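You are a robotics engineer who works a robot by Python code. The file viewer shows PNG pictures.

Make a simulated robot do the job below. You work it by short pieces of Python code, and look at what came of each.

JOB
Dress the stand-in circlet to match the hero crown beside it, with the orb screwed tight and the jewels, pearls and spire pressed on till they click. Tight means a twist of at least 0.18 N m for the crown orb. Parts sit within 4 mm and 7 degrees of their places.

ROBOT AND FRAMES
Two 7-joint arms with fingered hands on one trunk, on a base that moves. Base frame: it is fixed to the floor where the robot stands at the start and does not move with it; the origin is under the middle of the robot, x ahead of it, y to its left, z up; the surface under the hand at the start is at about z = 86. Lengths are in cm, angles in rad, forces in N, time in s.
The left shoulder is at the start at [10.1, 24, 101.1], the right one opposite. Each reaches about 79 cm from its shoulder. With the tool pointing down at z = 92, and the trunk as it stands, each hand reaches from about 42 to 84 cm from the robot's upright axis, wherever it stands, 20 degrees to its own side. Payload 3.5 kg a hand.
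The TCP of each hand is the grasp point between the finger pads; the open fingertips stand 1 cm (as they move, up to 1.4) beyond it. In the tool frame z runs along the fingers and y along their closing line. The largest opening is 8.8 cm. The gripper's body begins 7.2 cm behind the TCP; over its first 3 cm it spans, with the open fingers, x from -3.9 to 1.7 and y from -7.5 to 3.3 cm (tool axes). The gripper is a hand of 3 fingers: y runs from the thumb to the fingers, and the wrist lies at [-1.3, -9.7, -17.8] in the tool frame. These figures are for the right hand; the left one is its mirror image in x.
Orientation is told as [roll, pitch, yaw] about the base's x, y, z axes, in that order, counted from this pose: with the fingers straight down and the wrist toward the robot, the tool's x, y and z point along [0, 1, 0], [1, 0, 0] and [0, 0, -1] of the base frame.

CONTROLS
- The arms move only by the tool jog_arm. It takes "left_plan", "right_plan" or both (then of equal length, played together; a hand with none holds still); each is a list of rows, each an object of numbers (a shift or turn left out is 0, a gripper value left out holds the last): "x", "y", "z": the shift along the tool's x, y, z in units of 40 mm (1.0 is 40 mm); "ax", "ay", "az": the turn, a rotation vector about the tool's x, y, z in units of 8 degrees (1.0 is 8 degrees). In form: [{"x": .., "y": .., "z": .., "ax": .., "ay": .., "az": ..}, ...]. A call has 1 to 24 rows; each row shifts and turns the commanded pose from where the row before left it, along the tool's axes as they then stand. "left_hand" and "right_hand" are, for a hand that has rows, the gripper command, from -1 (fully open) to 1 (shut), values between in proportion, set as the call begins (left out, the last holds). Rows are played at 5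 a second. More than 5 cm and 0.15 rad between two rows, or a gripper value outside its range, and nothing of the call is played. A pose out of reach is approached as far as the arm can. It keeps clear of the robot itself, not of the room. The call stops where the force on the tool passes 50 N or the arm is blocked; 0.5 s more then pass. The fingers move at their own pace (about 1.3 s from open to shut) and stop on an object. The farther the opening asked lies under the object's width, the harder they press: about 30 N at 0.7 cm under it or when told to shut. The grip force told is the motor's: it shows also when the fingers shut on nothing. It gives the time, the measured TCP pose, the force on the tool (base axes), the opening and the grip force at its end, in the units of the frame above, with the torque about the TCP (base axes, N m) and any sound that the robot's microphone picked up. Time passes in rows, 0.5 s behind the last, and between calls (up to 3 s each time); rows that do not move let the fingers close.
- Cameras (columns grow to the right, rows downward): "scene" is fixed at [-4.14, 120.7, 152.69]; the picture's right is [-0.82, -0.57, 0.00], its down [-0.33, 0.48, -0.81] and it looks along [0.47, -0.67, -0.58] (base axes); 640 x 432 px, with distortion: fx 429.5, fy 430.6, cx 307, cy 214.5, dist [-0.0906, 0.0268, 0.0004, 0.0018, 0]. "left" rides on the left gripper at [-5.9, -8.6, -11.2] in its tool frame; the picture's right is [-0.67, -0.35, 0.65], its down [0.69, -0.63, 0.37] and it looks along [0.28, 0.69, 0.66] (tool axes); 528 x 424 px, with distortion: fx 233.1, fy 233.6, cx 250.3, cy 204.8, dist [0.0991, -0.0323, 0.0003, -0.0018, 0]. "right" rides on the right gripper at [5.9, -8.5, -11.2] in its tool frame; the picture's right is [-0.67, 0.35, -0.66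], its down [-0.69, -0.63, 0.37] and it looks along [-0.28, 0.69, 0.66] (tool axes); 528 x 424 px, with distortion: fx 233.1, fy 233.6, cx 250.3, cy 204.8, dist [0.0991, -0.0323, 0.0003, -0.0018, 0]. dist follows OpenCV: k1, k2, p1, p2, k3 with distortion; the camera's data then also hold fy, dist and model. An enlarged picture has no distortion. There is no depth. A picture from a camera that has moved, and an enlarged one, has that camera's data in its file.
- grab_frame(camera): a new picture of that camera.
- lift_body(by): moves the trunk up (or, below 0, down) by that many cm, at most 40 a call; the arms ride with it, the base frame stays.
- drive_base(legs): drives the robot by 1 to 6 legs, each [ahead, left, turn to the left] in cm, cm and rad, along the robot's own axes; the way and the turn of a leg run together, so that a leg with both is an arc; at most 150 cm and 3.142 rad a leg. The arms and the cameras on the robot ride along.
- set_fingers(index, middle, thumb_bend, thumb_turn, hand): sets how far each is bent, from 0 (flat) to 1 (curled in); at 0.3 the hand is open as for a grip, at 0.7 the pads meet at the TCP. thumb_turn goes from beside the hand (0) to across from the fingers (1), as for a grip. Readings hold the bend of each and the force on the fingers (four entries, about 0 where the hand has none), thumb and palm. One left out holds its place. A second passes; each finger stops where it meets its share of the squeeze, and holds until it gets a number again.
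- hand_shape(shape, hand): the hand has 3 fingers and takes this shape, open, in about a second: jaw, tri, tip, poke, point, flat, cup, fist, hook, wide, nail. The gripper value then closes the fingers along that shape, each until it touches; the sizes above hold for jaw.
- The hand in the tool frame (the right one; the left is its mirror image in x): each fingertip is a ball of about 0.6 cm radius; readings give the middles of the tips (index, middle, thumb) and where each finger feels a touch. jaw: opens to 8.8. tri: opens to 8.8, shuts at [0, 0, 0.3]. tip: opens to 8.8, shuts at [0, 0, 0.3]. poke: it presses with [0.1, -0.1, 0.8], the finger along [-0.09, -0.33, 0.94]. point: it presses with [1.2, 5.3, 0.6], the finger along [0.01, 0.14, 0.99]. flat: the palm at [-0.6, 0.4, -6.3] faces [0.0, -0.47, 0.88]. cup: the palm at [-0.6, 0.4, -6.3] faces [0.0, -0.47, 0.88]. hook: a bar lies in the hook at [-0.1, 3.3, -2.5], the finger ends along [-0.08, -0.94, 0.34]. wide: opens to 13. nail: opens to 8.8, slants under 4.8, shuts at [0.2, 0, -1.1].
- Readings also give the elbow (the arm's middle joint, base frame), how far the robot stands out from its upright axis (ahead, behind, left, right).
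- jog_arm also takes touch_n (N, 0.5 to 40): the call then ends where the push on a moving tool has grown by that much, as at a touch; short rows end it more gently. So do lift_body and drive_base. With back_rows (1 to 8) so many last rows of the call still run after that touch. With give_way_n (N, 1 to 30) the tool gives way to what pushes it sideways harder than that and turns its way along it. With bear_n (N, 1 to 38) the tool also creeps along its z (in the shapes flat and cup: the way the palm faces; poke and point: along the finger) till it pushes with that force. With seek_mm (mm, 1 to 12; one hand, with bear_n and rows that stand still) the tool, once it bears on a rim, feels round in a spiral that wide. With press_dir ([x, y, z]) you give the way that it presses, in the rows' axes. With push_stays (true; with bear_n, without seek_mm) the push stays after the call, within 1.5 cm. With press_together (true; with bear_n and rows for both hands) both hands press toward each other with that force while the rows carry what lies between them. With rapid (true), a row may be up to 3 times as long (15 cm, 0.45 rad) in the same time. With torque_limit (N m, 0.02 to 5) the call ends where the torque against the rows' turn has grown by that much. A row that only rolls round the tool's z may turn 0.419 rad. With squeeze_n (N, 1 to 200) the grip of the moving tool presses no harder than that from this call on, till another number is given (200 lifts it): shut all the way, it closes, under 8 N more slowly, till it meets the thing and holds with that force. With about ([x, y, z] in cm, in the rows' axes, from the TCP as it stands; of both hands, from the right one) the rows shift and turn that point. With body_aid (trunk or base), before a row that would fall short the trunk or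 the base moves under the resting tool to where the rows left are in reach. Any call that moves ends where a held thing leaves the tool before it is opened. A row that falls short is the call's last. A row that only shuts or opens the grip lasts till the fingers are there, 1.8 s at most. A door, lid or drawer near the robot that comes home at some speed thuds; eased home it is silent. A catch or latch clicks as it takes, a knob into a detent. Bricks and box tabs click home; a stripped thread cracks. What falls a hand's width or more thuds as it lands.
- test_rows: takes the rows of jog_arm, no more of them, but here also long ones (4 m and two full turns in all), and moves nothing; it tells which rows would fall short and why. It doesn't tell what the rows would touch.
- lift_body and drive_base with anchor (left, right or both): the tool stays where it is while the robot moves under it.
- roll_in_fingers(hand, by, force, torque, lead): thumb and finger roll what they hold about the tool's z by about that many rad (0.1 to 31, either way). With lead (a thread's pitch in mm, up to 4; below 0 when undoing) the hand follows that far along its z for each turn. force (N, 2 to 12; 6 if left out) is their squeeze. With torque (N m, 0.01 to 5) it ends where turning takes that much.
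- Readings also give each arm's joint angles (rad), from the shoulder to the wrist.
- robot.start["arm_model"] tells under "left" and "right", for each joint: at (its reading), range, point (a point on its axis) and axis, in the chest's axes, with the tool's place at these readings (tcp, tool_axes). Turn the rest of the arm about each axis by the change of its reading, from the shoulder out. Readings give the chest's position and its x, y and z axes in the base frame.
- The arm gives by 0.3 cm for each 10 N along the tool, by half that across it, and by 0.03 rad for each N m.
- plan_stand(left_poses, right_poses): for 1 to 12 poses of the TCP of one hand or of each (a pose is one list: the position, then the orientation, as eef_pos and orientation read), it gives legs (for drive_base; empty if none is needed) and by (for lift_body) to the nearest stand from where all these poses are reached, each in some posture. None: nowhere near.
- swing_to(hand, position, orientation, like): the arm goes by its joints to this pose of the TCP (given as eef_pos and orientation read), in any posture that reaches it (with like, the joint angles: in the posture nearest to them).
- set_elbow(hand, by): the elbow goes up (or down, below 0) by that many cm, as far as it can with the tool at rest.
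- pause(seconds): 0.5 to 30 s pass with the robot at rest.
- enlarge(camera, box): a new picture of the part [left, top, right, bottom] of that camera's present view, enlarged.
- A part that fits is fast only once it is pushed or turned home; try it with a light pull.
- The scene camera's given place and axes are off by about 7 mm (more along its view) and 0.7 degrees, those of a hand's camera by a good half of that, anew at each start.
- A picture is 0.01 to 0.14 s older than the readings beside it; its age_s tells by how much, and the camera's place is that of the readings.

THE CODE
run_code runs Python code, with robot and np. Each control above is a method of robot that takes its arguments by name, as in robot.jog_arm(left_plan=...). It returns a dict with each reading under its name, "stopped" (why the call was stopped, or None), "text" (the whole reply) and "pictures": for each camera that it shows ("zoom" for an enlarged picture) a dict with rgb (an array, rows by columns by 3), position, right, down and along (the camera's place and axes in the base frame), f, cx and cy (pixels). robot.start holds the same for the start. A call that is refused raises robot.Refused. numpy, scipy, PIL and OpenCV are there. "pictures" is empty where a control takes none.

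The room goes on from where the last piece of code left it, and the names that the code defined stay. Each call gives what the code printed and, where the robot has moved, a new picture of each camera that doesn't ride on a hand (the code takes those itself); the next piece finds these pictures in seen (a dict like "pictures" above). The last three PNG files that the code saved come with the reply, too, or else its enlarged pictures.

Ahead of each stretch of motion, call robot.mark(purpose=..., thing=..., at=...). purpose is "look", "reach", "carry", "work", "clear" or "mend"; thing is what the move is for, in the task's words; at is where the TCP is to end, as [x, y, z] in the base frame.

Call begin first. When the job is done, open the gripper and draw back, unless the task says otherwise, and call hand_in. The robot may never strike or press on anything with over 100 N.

Request:
begin()

```text
The code runs in /workdir/runs/start0.
t: 0.0
left_eef_pos: [36.45, 38.23, 117.88]
left_orientation: [0.0, -0.001, 0.0]
left_ft_force: [0.7, -1.3, 0.2]
left_wrist_torque: [-0.02, 0.0, 0.0]
left_opening: 8.77
left_gripper_force: 0.2
left_shape: jaw
left_bend: [0.3, 0.3, 0.3, 0.97]
left_finger forces: [0.1, 0.0, 0.0, 0.0, 0.1, 0.0]
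left_fingertips: [[-0.51, 4.97, 0.16], [0.91, 4.99, 0.32], [0.01, -5.09, 0.11]]
left_joint angles: [0.059, 1.904, 1.356, 1.78, 2.871, -2.527, 1.587]
left_elbow: [14.13, 51.3, 112.83]
right_eef_pos: [40.59, 0.83, 119.73]
right_orientation: [0.001, 0.002, 0.001]
right_ft_force: [0.9, -1.0, 0.7]
right_wrist_torque: [0.02, 0.0, 0.0]
right_opening: 8.74
right_gripper_force: 0.0
right_shape: jaw
right_bend: [0.3, 0.3, 0.3, 0.97]
right_finger forces: [0.0, 0.0, 0.0, 0.0, 0.0, 0.0]
right_fingertips: [[0.53, 4.84, 0.19], [-0.91, 4.96, 0.33], [0.06, -4.9, 0.16]]
right_joint angles: [2.882, 0.857, -1.461, 1.641, -1.881, 2.058, -2.435]
right_elbow: [26.82, -28.2, 130.31]
trunk travel left (down, up): [-11.1, 34.4]
robot x, y, heading: [0.04, -0.01, 0.002]
stands out: [46.9, 24.0, 58.3, 33.4]
chest position: [6.58, 0.12, 102.23]
chest axes: [[0.9514, -0.0004, -0.3079], [0.0, 1.0, -0.0014], [0.3079, 0.0014, 0.9514]]
at 0 s; pictures: scene
```

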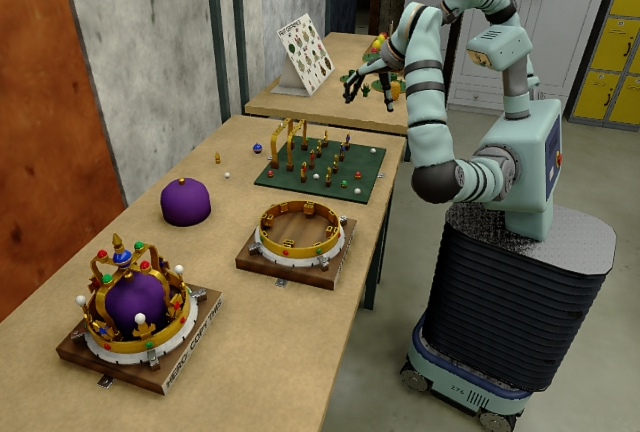

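```python
from PIL import Image
print(robot.start.keys())
print(robot.start['arm_model'])
def save(p,name):
    Image.fromarray(p['rgb']).save(name)
for i,b in enumerate([[50,225,230,400],[225,180,365,300],[245,105,395,215]]):
    r=robot.enlarge(camera='scene',box=b)
    p=r['pictures']['zoom']
    print({k:v for k,v in p.items() if k!='rgb'},p['rgb'].shape)
    save(p,f'z{i}.png')
```

```text
dict_keys(['stopped', 'text', 't', 'left_eef_pos', 'left_orientation', 'left_ft_force', 'left_wrist_torque', 'left_opening', 'left_gripper_force', 'left_shape', 'left_bend', 'left_finger forces', 'left_fingertips', 'left_joint angles', 'left_elbow', 'right_eef_pos', 'right_orientation', 'right_ft_force', 'right_wrist_torque', 'right_opening', 'right_gripper_force', 'right_shape', 'right_bend', 'right_finger forces', 'right_fingertips', 'right_joint angles', 'right_elbow', 'trunk travel left (down, up)', 'robot x, y, heading', 'stands out', 'chest position', 'chest axes', 'pictures', 'arm_model'])
{'left': {'at': [0.05952, 1.90381, 1.35682, 1.78024, 2.87107, -2.52741, 1.5865], 'range': [[-1.15192, 2.96706], [-0.40143, 2.56563], [-2.56563, 2.56563], [0.03491, 2.51327], [-2.86234, 2.86234], [-2.86234, 2.86234], [-3.00197, 3.00197]], 'point': [[3.64, 17.16, 0.07], [3.75, 23.89, 0.08], [3.72, 32.43, 3.04], [4.09, 51.4, 12.66], [5.53, 49.18, 21.88], [8.42, 39.21, 38.31], [12.93, 39.22, 35.16]], 'axis': [[0.0014, -0.9549, -0.2968], [0.9981, -0.0172, 0.0599], [0.0034, -0.9447, -0.3281], [0.9885, 0.0528, -0.1416], [-0.1485, 0.5131, -0.8454], [-0.9057, 0.0144, -0.4238], [-0.8201, -0.0012, 0.5723]], 'slides': [False, False, False, False, False, False, False], 'tcp': [23.15, 37.97, 24.41], 'tool_axes': [[0.0, 1.0, 0.0021], [0.9506, -0.0006, 0.3106], [0.3105, 0.002, -0.9506]]}, 'right': {'at':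 [2.88136, 0.85783, -1.46136, 1.64078, -1.88164, 2.05757, -2.43473], 'range': [[-1.15192, 2.96706], [-0.40143, 2.56563], [-2.56563, 2.56563], [0.03491, 2.51327], [-2.86234, 2.86234], [-2.86234, 2.86234], [-3.00197, 3.00197]], 'point': [[3.65, -17.45, 0.02], [4.16, -23.03, 3.76], [6.1, -25.42, 12.25], [10.72, -28.22, 32.83], [11.47, -19.82, 37.4], [11.73, -0.77, 41.26], [16.24, -0.75, 38.1]], 'axis': [[-0.0005, -0.9557, 0.2942], [0.9672, -0.0753, -0.2428], [0.2154, -0.2646, 0.94], [-0.9761, -0.0303, 0.2151], [0.0133, 0.9801, 0.1983], [0.0864, 0.6602, -0.7461], [0.8193, 0.0023, -0.5734]], 'slides': [False, False, False, False, False, False, False], 'tcp': [26.44, 0.55, 27.35], 'tool_axes': [[-0.0014, 1.0, 0.0021], [0.951, 0.0007, 0.3092], [0.3092, 0.0024, -0.951]]}}
{'position': array([ -4.14, 120.7 , 152.69]), 'right': array([-0.8199, -0.5725,  0.    ]), 'down': array([-0.334 ,  0.4783, -0.8122]), 'along': array([ 0.465 , -0.6659, -0.5834]), 'f': 1019.0, 'cx': 732.0, 'cy': -25.1, 'age_s': 0.09} (435, 640, 3)
{'position': array([ -4.14, 120.7 , 152.69]), 'right': array([-0.8199, -0.5725,  0.    ]), 'down': array([-0.334 ,  0.4783, -0.8122]), 'along': array([ 0.465 , -0.6659, -0.5834]), 'f': 1551.2, 'cx': 364.1, 'cy': 124.9, 'age_s': 0.09} (435, 640, 3)
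{'position': array([ -4.14, 120.7 , 152.69]), 'right': array([-0.8199, -0.5725,  0.    ]), 'down': array([-0.334 ,  0.4783, -0.8122]), 'along': array([ 0.465 , -0.6659, -0.5834]), 'f': 1687.7, 'cx': 268.6, 'cy': 433.0, 'age_s': 0.09} (435, 640, 3)
at 0 s; pictures: z0.png, z1.png, z2.png
```

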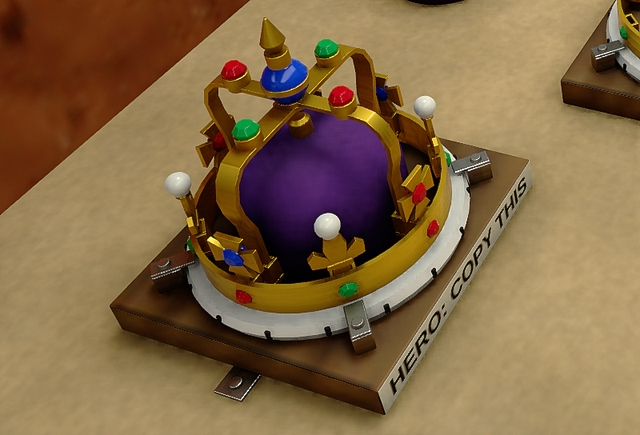

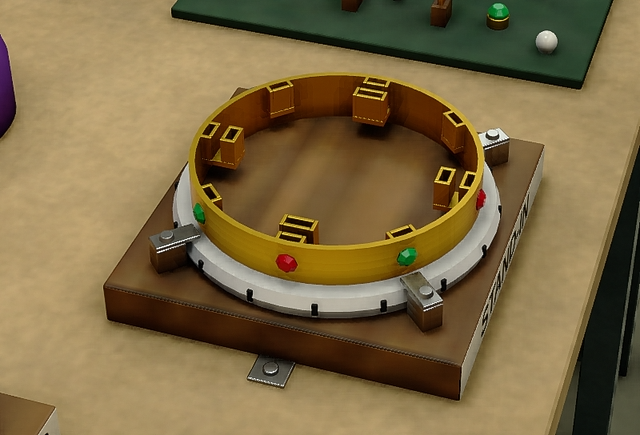

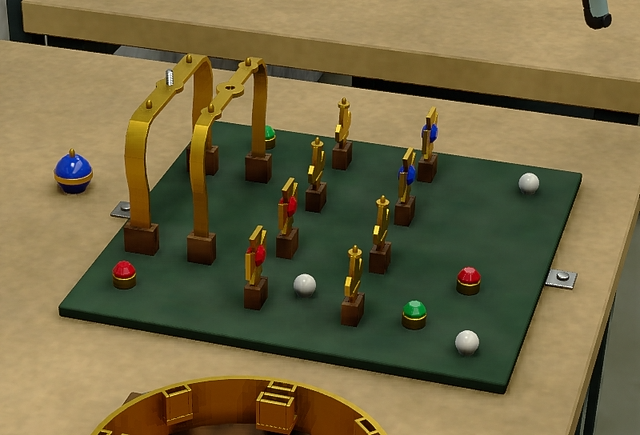

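```python
import cv2
def zoom(cam,b,name,scale=1.0):
    r=robot.enlarge(camera=cam,box=b)
    p=r['pictures']['zoom']
    im=p['rgb']
    if scale!=1: im=cv2.resize(im,None,fx=scale,fy=scale,interpolation=cv2.INTER_CUBIC)
    Image.fromarray(im).save(name)
    return p
Z={}
Z['h1']=zoom('scene',[80,228,170,300],'z0.png',1.6)
Z['h2']=zoom('scene',[65,280,165,375],'z1.png',1.6)
Z['h3']=zoom('scene',[120,255,220,360],'z2.png',1.6)
```

```text
at 0 s; pictures: z0.png, z1.png, z2.png
```

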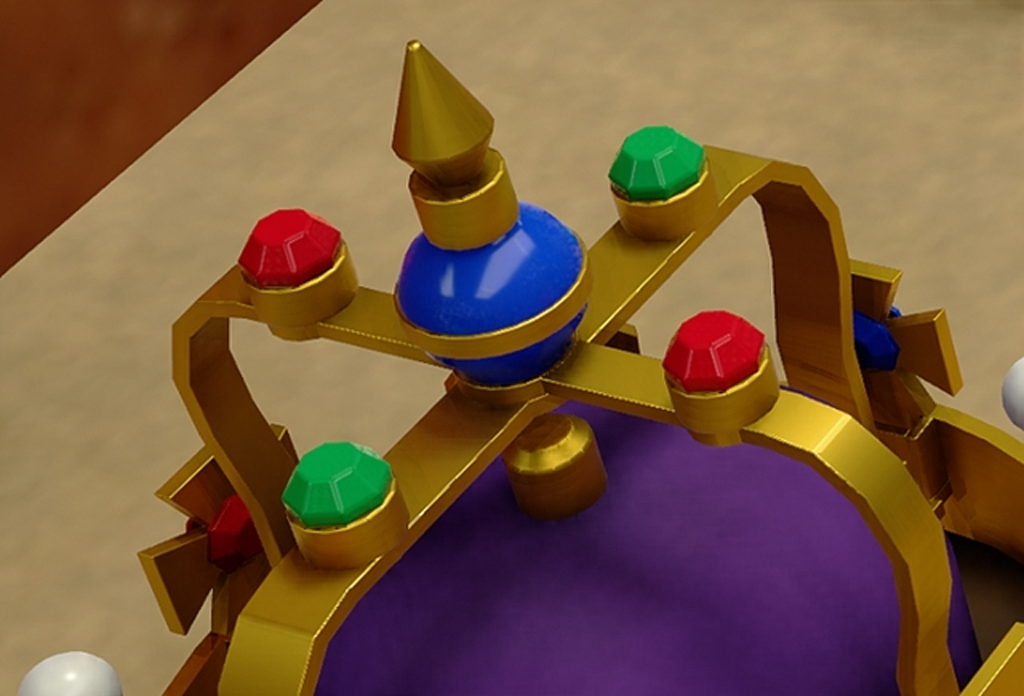

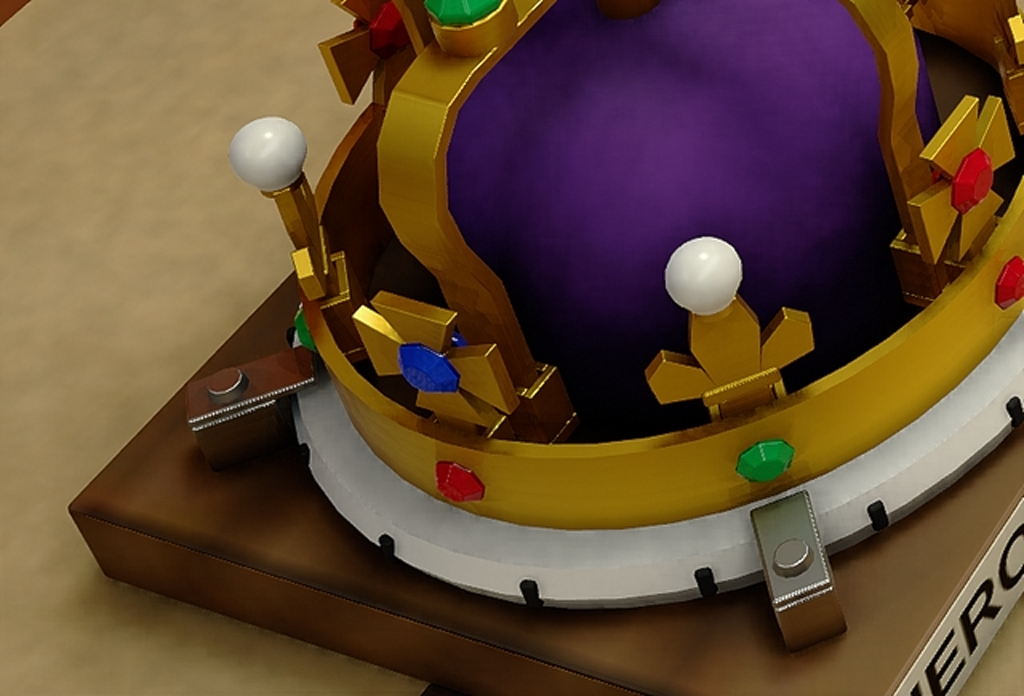

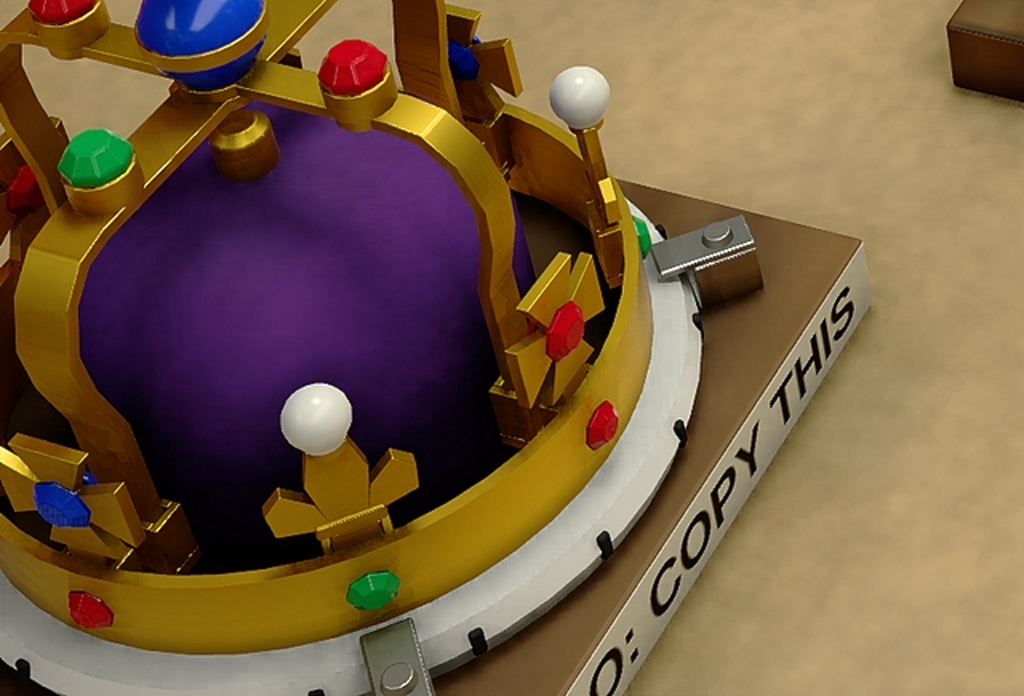

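```python
Z['c']=zoom('scene',[150,135,275,230],'z0.png',1.6)
Z['t1']=zoom('scene',[250,112,330,192],'z1.png',1.6)
Z['t2']=zoom('scene',[295,122,390,205],'z2.png',1.6)
```

```text
at 0 s; pictures: z0.png, z1.png, z2.png
```

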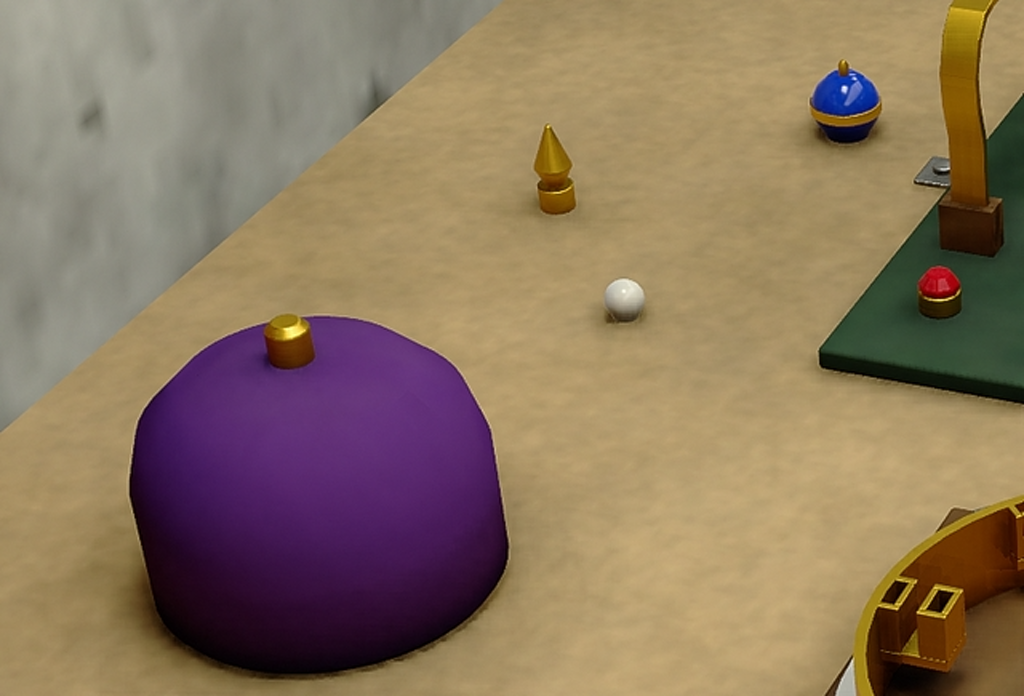

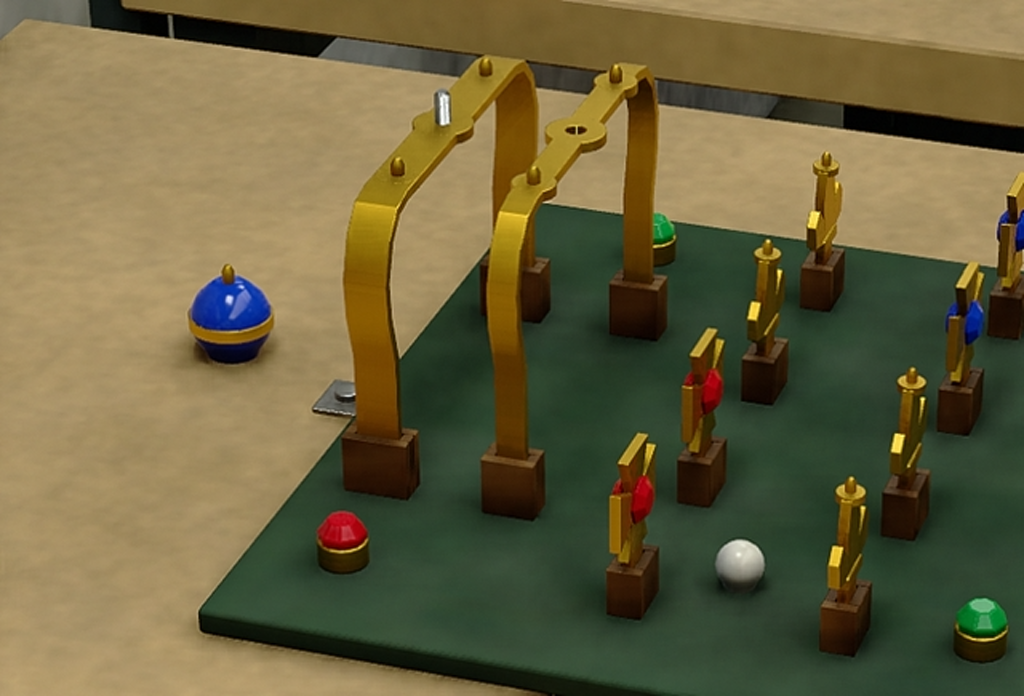

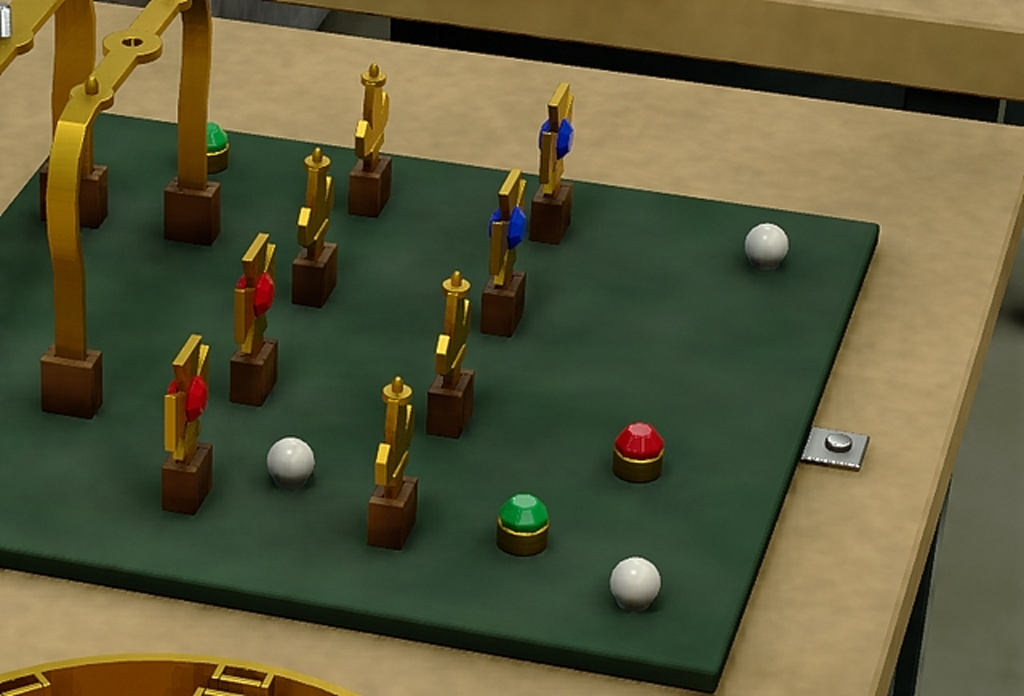

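```python
for c in ['left','right']:
    r=robot.grab_frame(camera=c)
    p=r['pictures'][c]
    Z[c+'0']=p
    print({k:v for k,v in p.items() if k!='rgb'})
    Image.fromarray(cv2.resize(p['rgb'],None,fx=2,fy=2,interpolation=cv2.INTER_CUBIC)).save(c+'.png')
print({k:v for k,v in robot.start['pictures']['scene'].items() if k!='rgb'})
```

```text
{'position': array([ 27.85,  32.35, 129.16]), 'right': array([-0.3474, -0.6699, -0.6563]), 'down': array([-0.6292,  0.6853, -0.3665]), 'along': array([ 0.6952,  0.2856, -0.6596]), 'f': 233.1, 'cx': 250.3, 'cy': 204.8, 'fy': 233.6, 'dist': array([ 0.0991, -0.0323,  0.0003, -0.0018,  0.    ]), 'model': 'radial', 'age_s': 0.117}
{'position': array([ 31.96,   6.79, 131.16]), 'right': array([ 0.3511, -0.6695,  0.6546]), 'down': array([-0.6298, -0.6862, -0.3639]), 'along': array([ 0.6929, -0.2846, -0.6626]), 'f': 233.1, 'cx': 250.3, 'cy': 204.8, 'fy': 233.6, 'dist': array([ 0.0991, -0.0323,  0.0003, -0.0018,  0.    ]), 'model': 'radial', 'age_s': 0.116}
{'position': array([ -4.14, 120.7 , 152.69]), 'right': array([-0.8199, -0.5725,  0.    ]), 'down': array([-0.334 ,  0.4783, -0.8122]), 'along': array([ 0.465 , -0.6659, -0.5834]), 'f': 429.5, 'cx': 307.0, 'cy': 214.5, 'fy': 430.6, 'dist': array([-0.0906,  0.0268,  0.0004,  0.0018,  0.    ]), 'model': 'radial', 'age_s': 0.09}
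at 0 s; pictures: left.png, right.png
```

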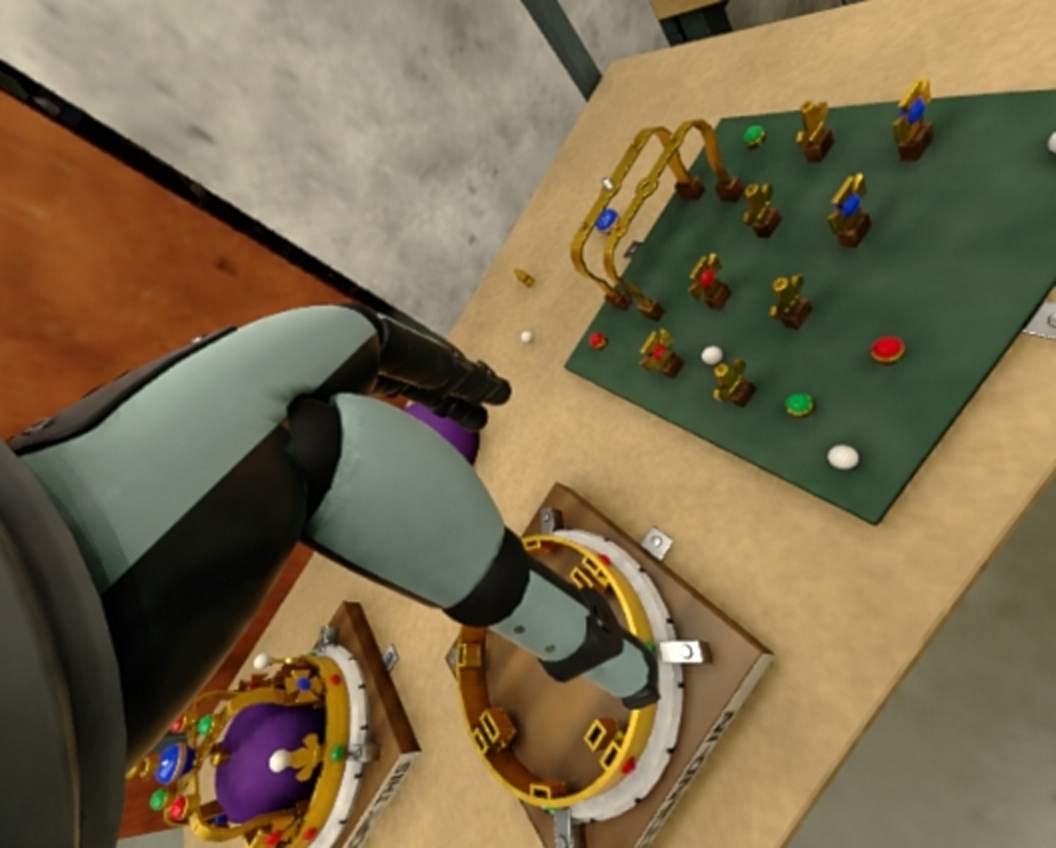

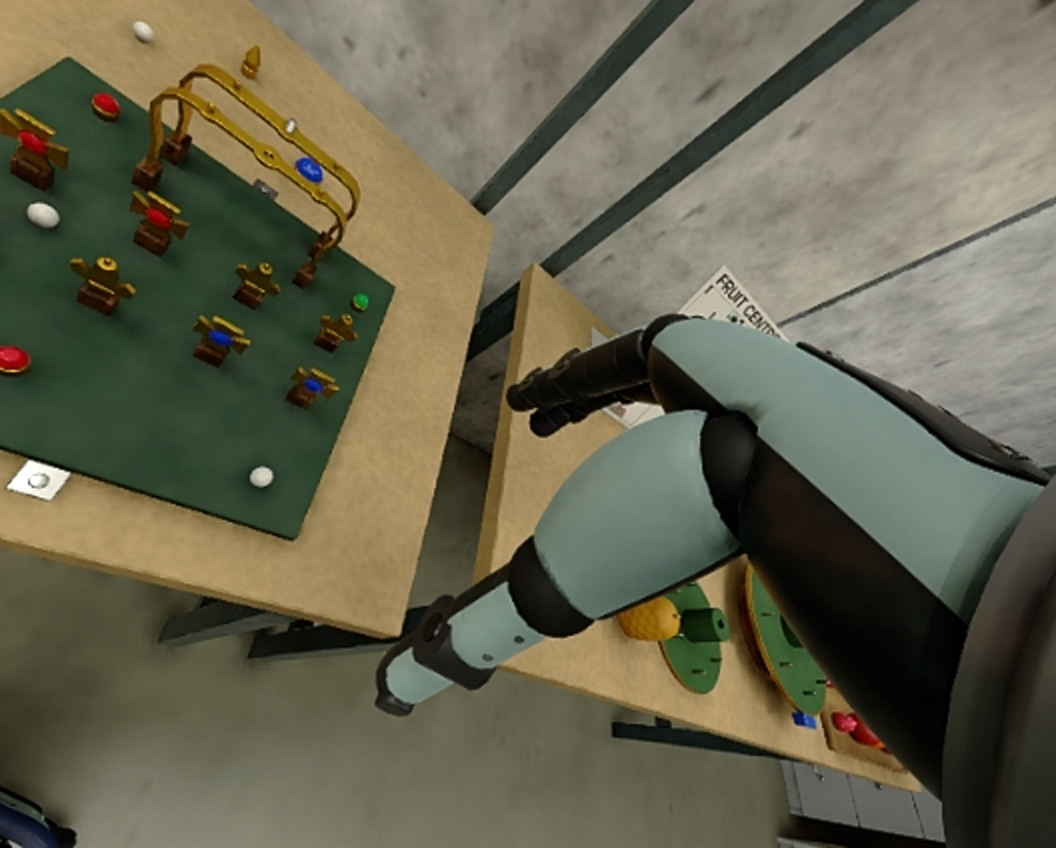

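```python
import time, pickle
def mosaic(cam, box, scale=6, tile=None):
    """undistorted mosaic of box (orig px) at scale"""
    l,t,r_,b=box
    tw,th=(100,66) if cam=='scene' else (84,66)
    tiles=[]
    nx=int(np.ceil((r_-l)/(tw*0.85))); ny=int(np.ceil((b-t)/(th*0.85)))
    xs=np.linspace(l,r_-tw,nx) if nx>1 else [l]
    ys=np.linspace(t,b-th,ny) if ny>1 else [t]
    for y in ys:
        for x in xs:
            p=robot.enlarge(camera=cam,box=[int(x),int(y),int(x)+tw,int(y)+th])['pictures']['zoom']
            tiles.append(p)
    f0=429.5 if cam=='scene' else 233.1
    F=f0*scale
    u0=min((0-p['cx'])/p['f'] for p in tiles); u1=max((p['rgb'].shape[1]-1-p['cx'])/p['f'] for p in tiles)
    v0=min((0-p['cy'])/p['f'] for p in tiles); v1=max((p['rgb'].shape[0]-1-p['cy'])/p['f'] for p in tiles)
    cx=-u0*F; cy=-v0*F; W=int((u1-u0)*F); H=int((v1-v0)*F)
    acc=np.zeros((H,W,3),np.float32); ws=np.zeros((H,W),np.float32)
    for p in tiles:
        s=F/p['f']
        M=np.array([[s,0,cx-s*p['cx']],[0,s,cy-s*p['cy']]])
        h,w=p['rgb'].shape[:2]
        wy=np.minimum(np.arange(h)+1,h-np.arange(h)); wx=np.minimum(np.arange(w)+1,w-np.arange(w))
        wt=np.minimum.outer(wy,wx).astype(np.float32)**2
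        a=cv2.warpAffine(p['rgb'].astype(np.float32),M,(W,H),flags=cv2.INTER_CUBIC,borderMode=cv2.BORDER_REPLICATE)
        w_=cv2.warpAffine(wt,M,(W,H),flags=cv2.INTER_LINEAR)
        acc+=a*w_[...,None]; ws+=w_
    im=np.clip(acc/np.maximum(ws,1e-6)[...,None],0,255).astype(np.uint8)
    q={k:tiles[0][k] for k in ['position','right','down','along']}
    q.update(rgb=im,f=F,cx=cx,cy=cy,cam=cam)
    return q,tiles
t0=time.time()
S0,tl=mosaic('scene',[45,105,400,400])
print(time.time()-t0,S0['rgb'].shape,[ (p['f'],p['rgb'].shape) for p in tl[:3]])
Image.fromarray(S0['rgb']).save('S0.png')
```

```text
26.053394317626953 (1865, 2220, 3) [(2530.9, (435, 640, 3)), (2621.5, (435, 640, 3)), (2688.0, (435, 640, 3))]
at 0 s; pictures: none, as the robot has not moved
```

View /workdir/runs/start0/S0.png

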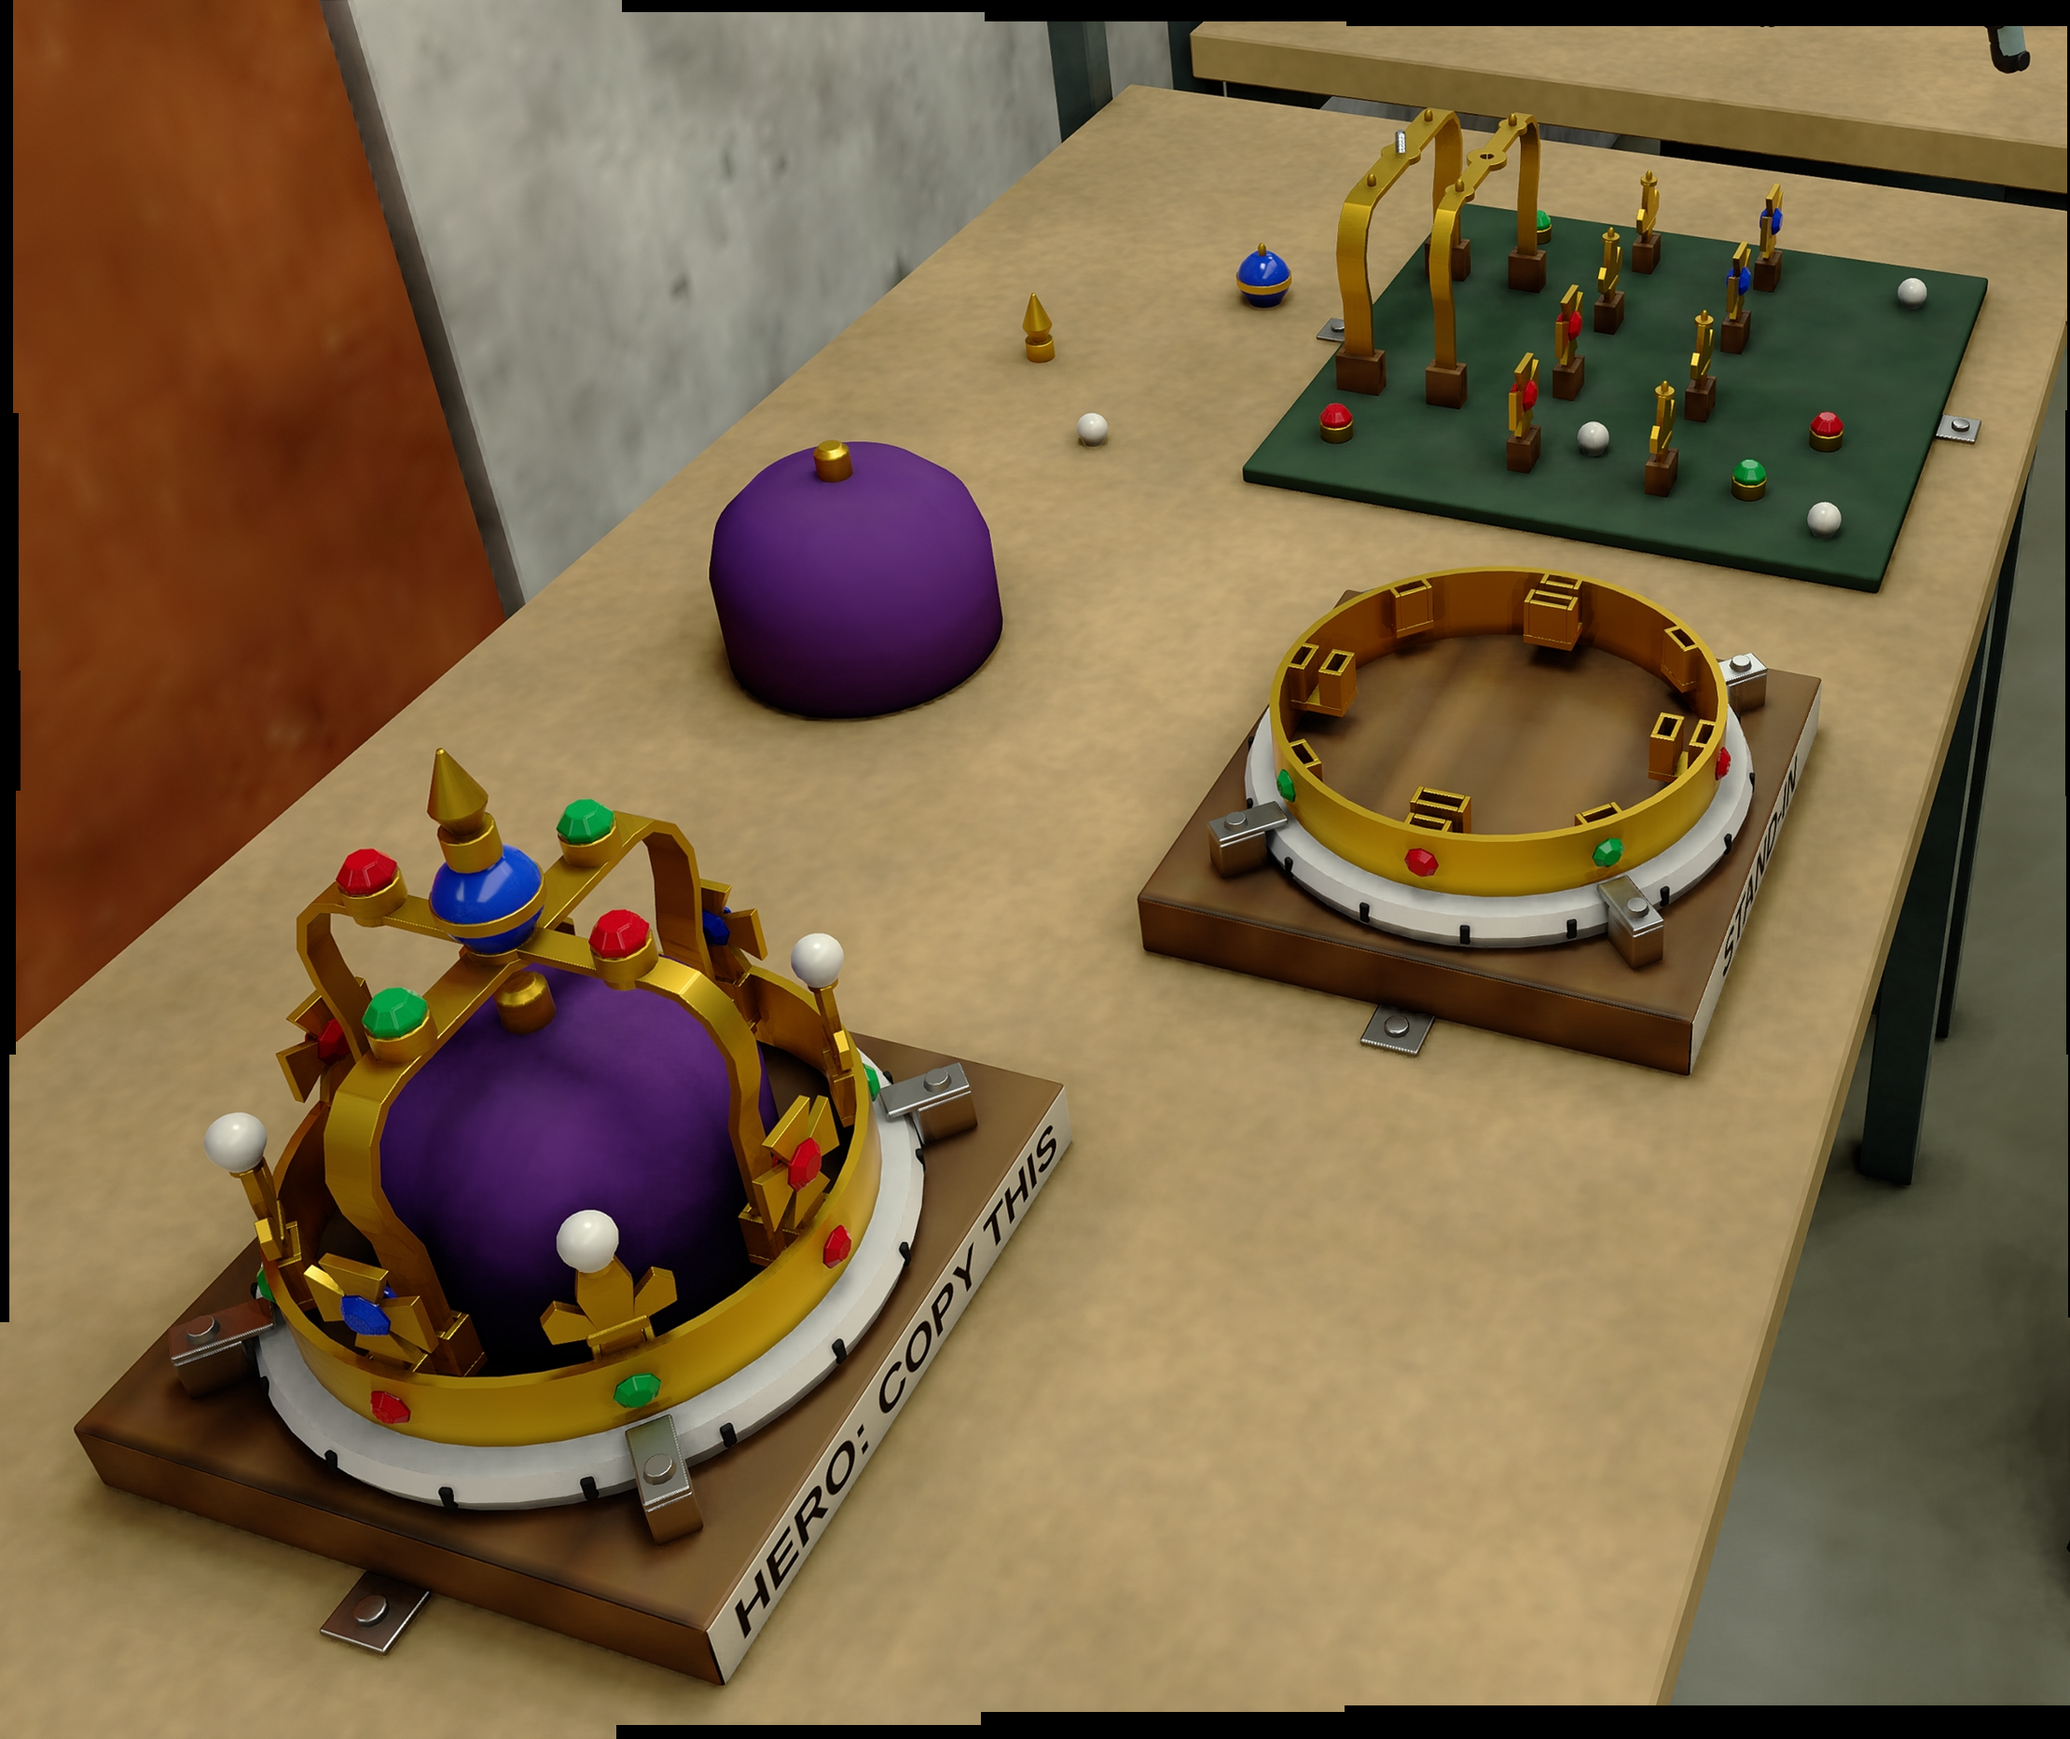

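```python
L0,tl=mosaic('left',[240,25,528,424],scale=5)
print(L0['rgb'].shape,[ (p['f'],p['rgb'].shape) for p in tl[:3]])
R0,tl=mosaic('right',[0,0,260,330],scale=5)
print(R0['rgb'].shape)
LH,tl=mosaic('left',[55,295,230,424],scale=5)
Image.fromarray(L0['rgb']).save('L0.png');Image.fromarray(R0['rgb']).save('R0.png');Image.fromarray(LH['rgb']).save('LH.png')
```

```text
(1916, 1359, 3) [(1502.7, (425, 528, 3)), (1517.7, (425, 528, 3)), (1543.8, (425, 528, 3))]
(1598, 1225, 3)
at 0 s; pictures: L0.png, R0.png, LH.png
```

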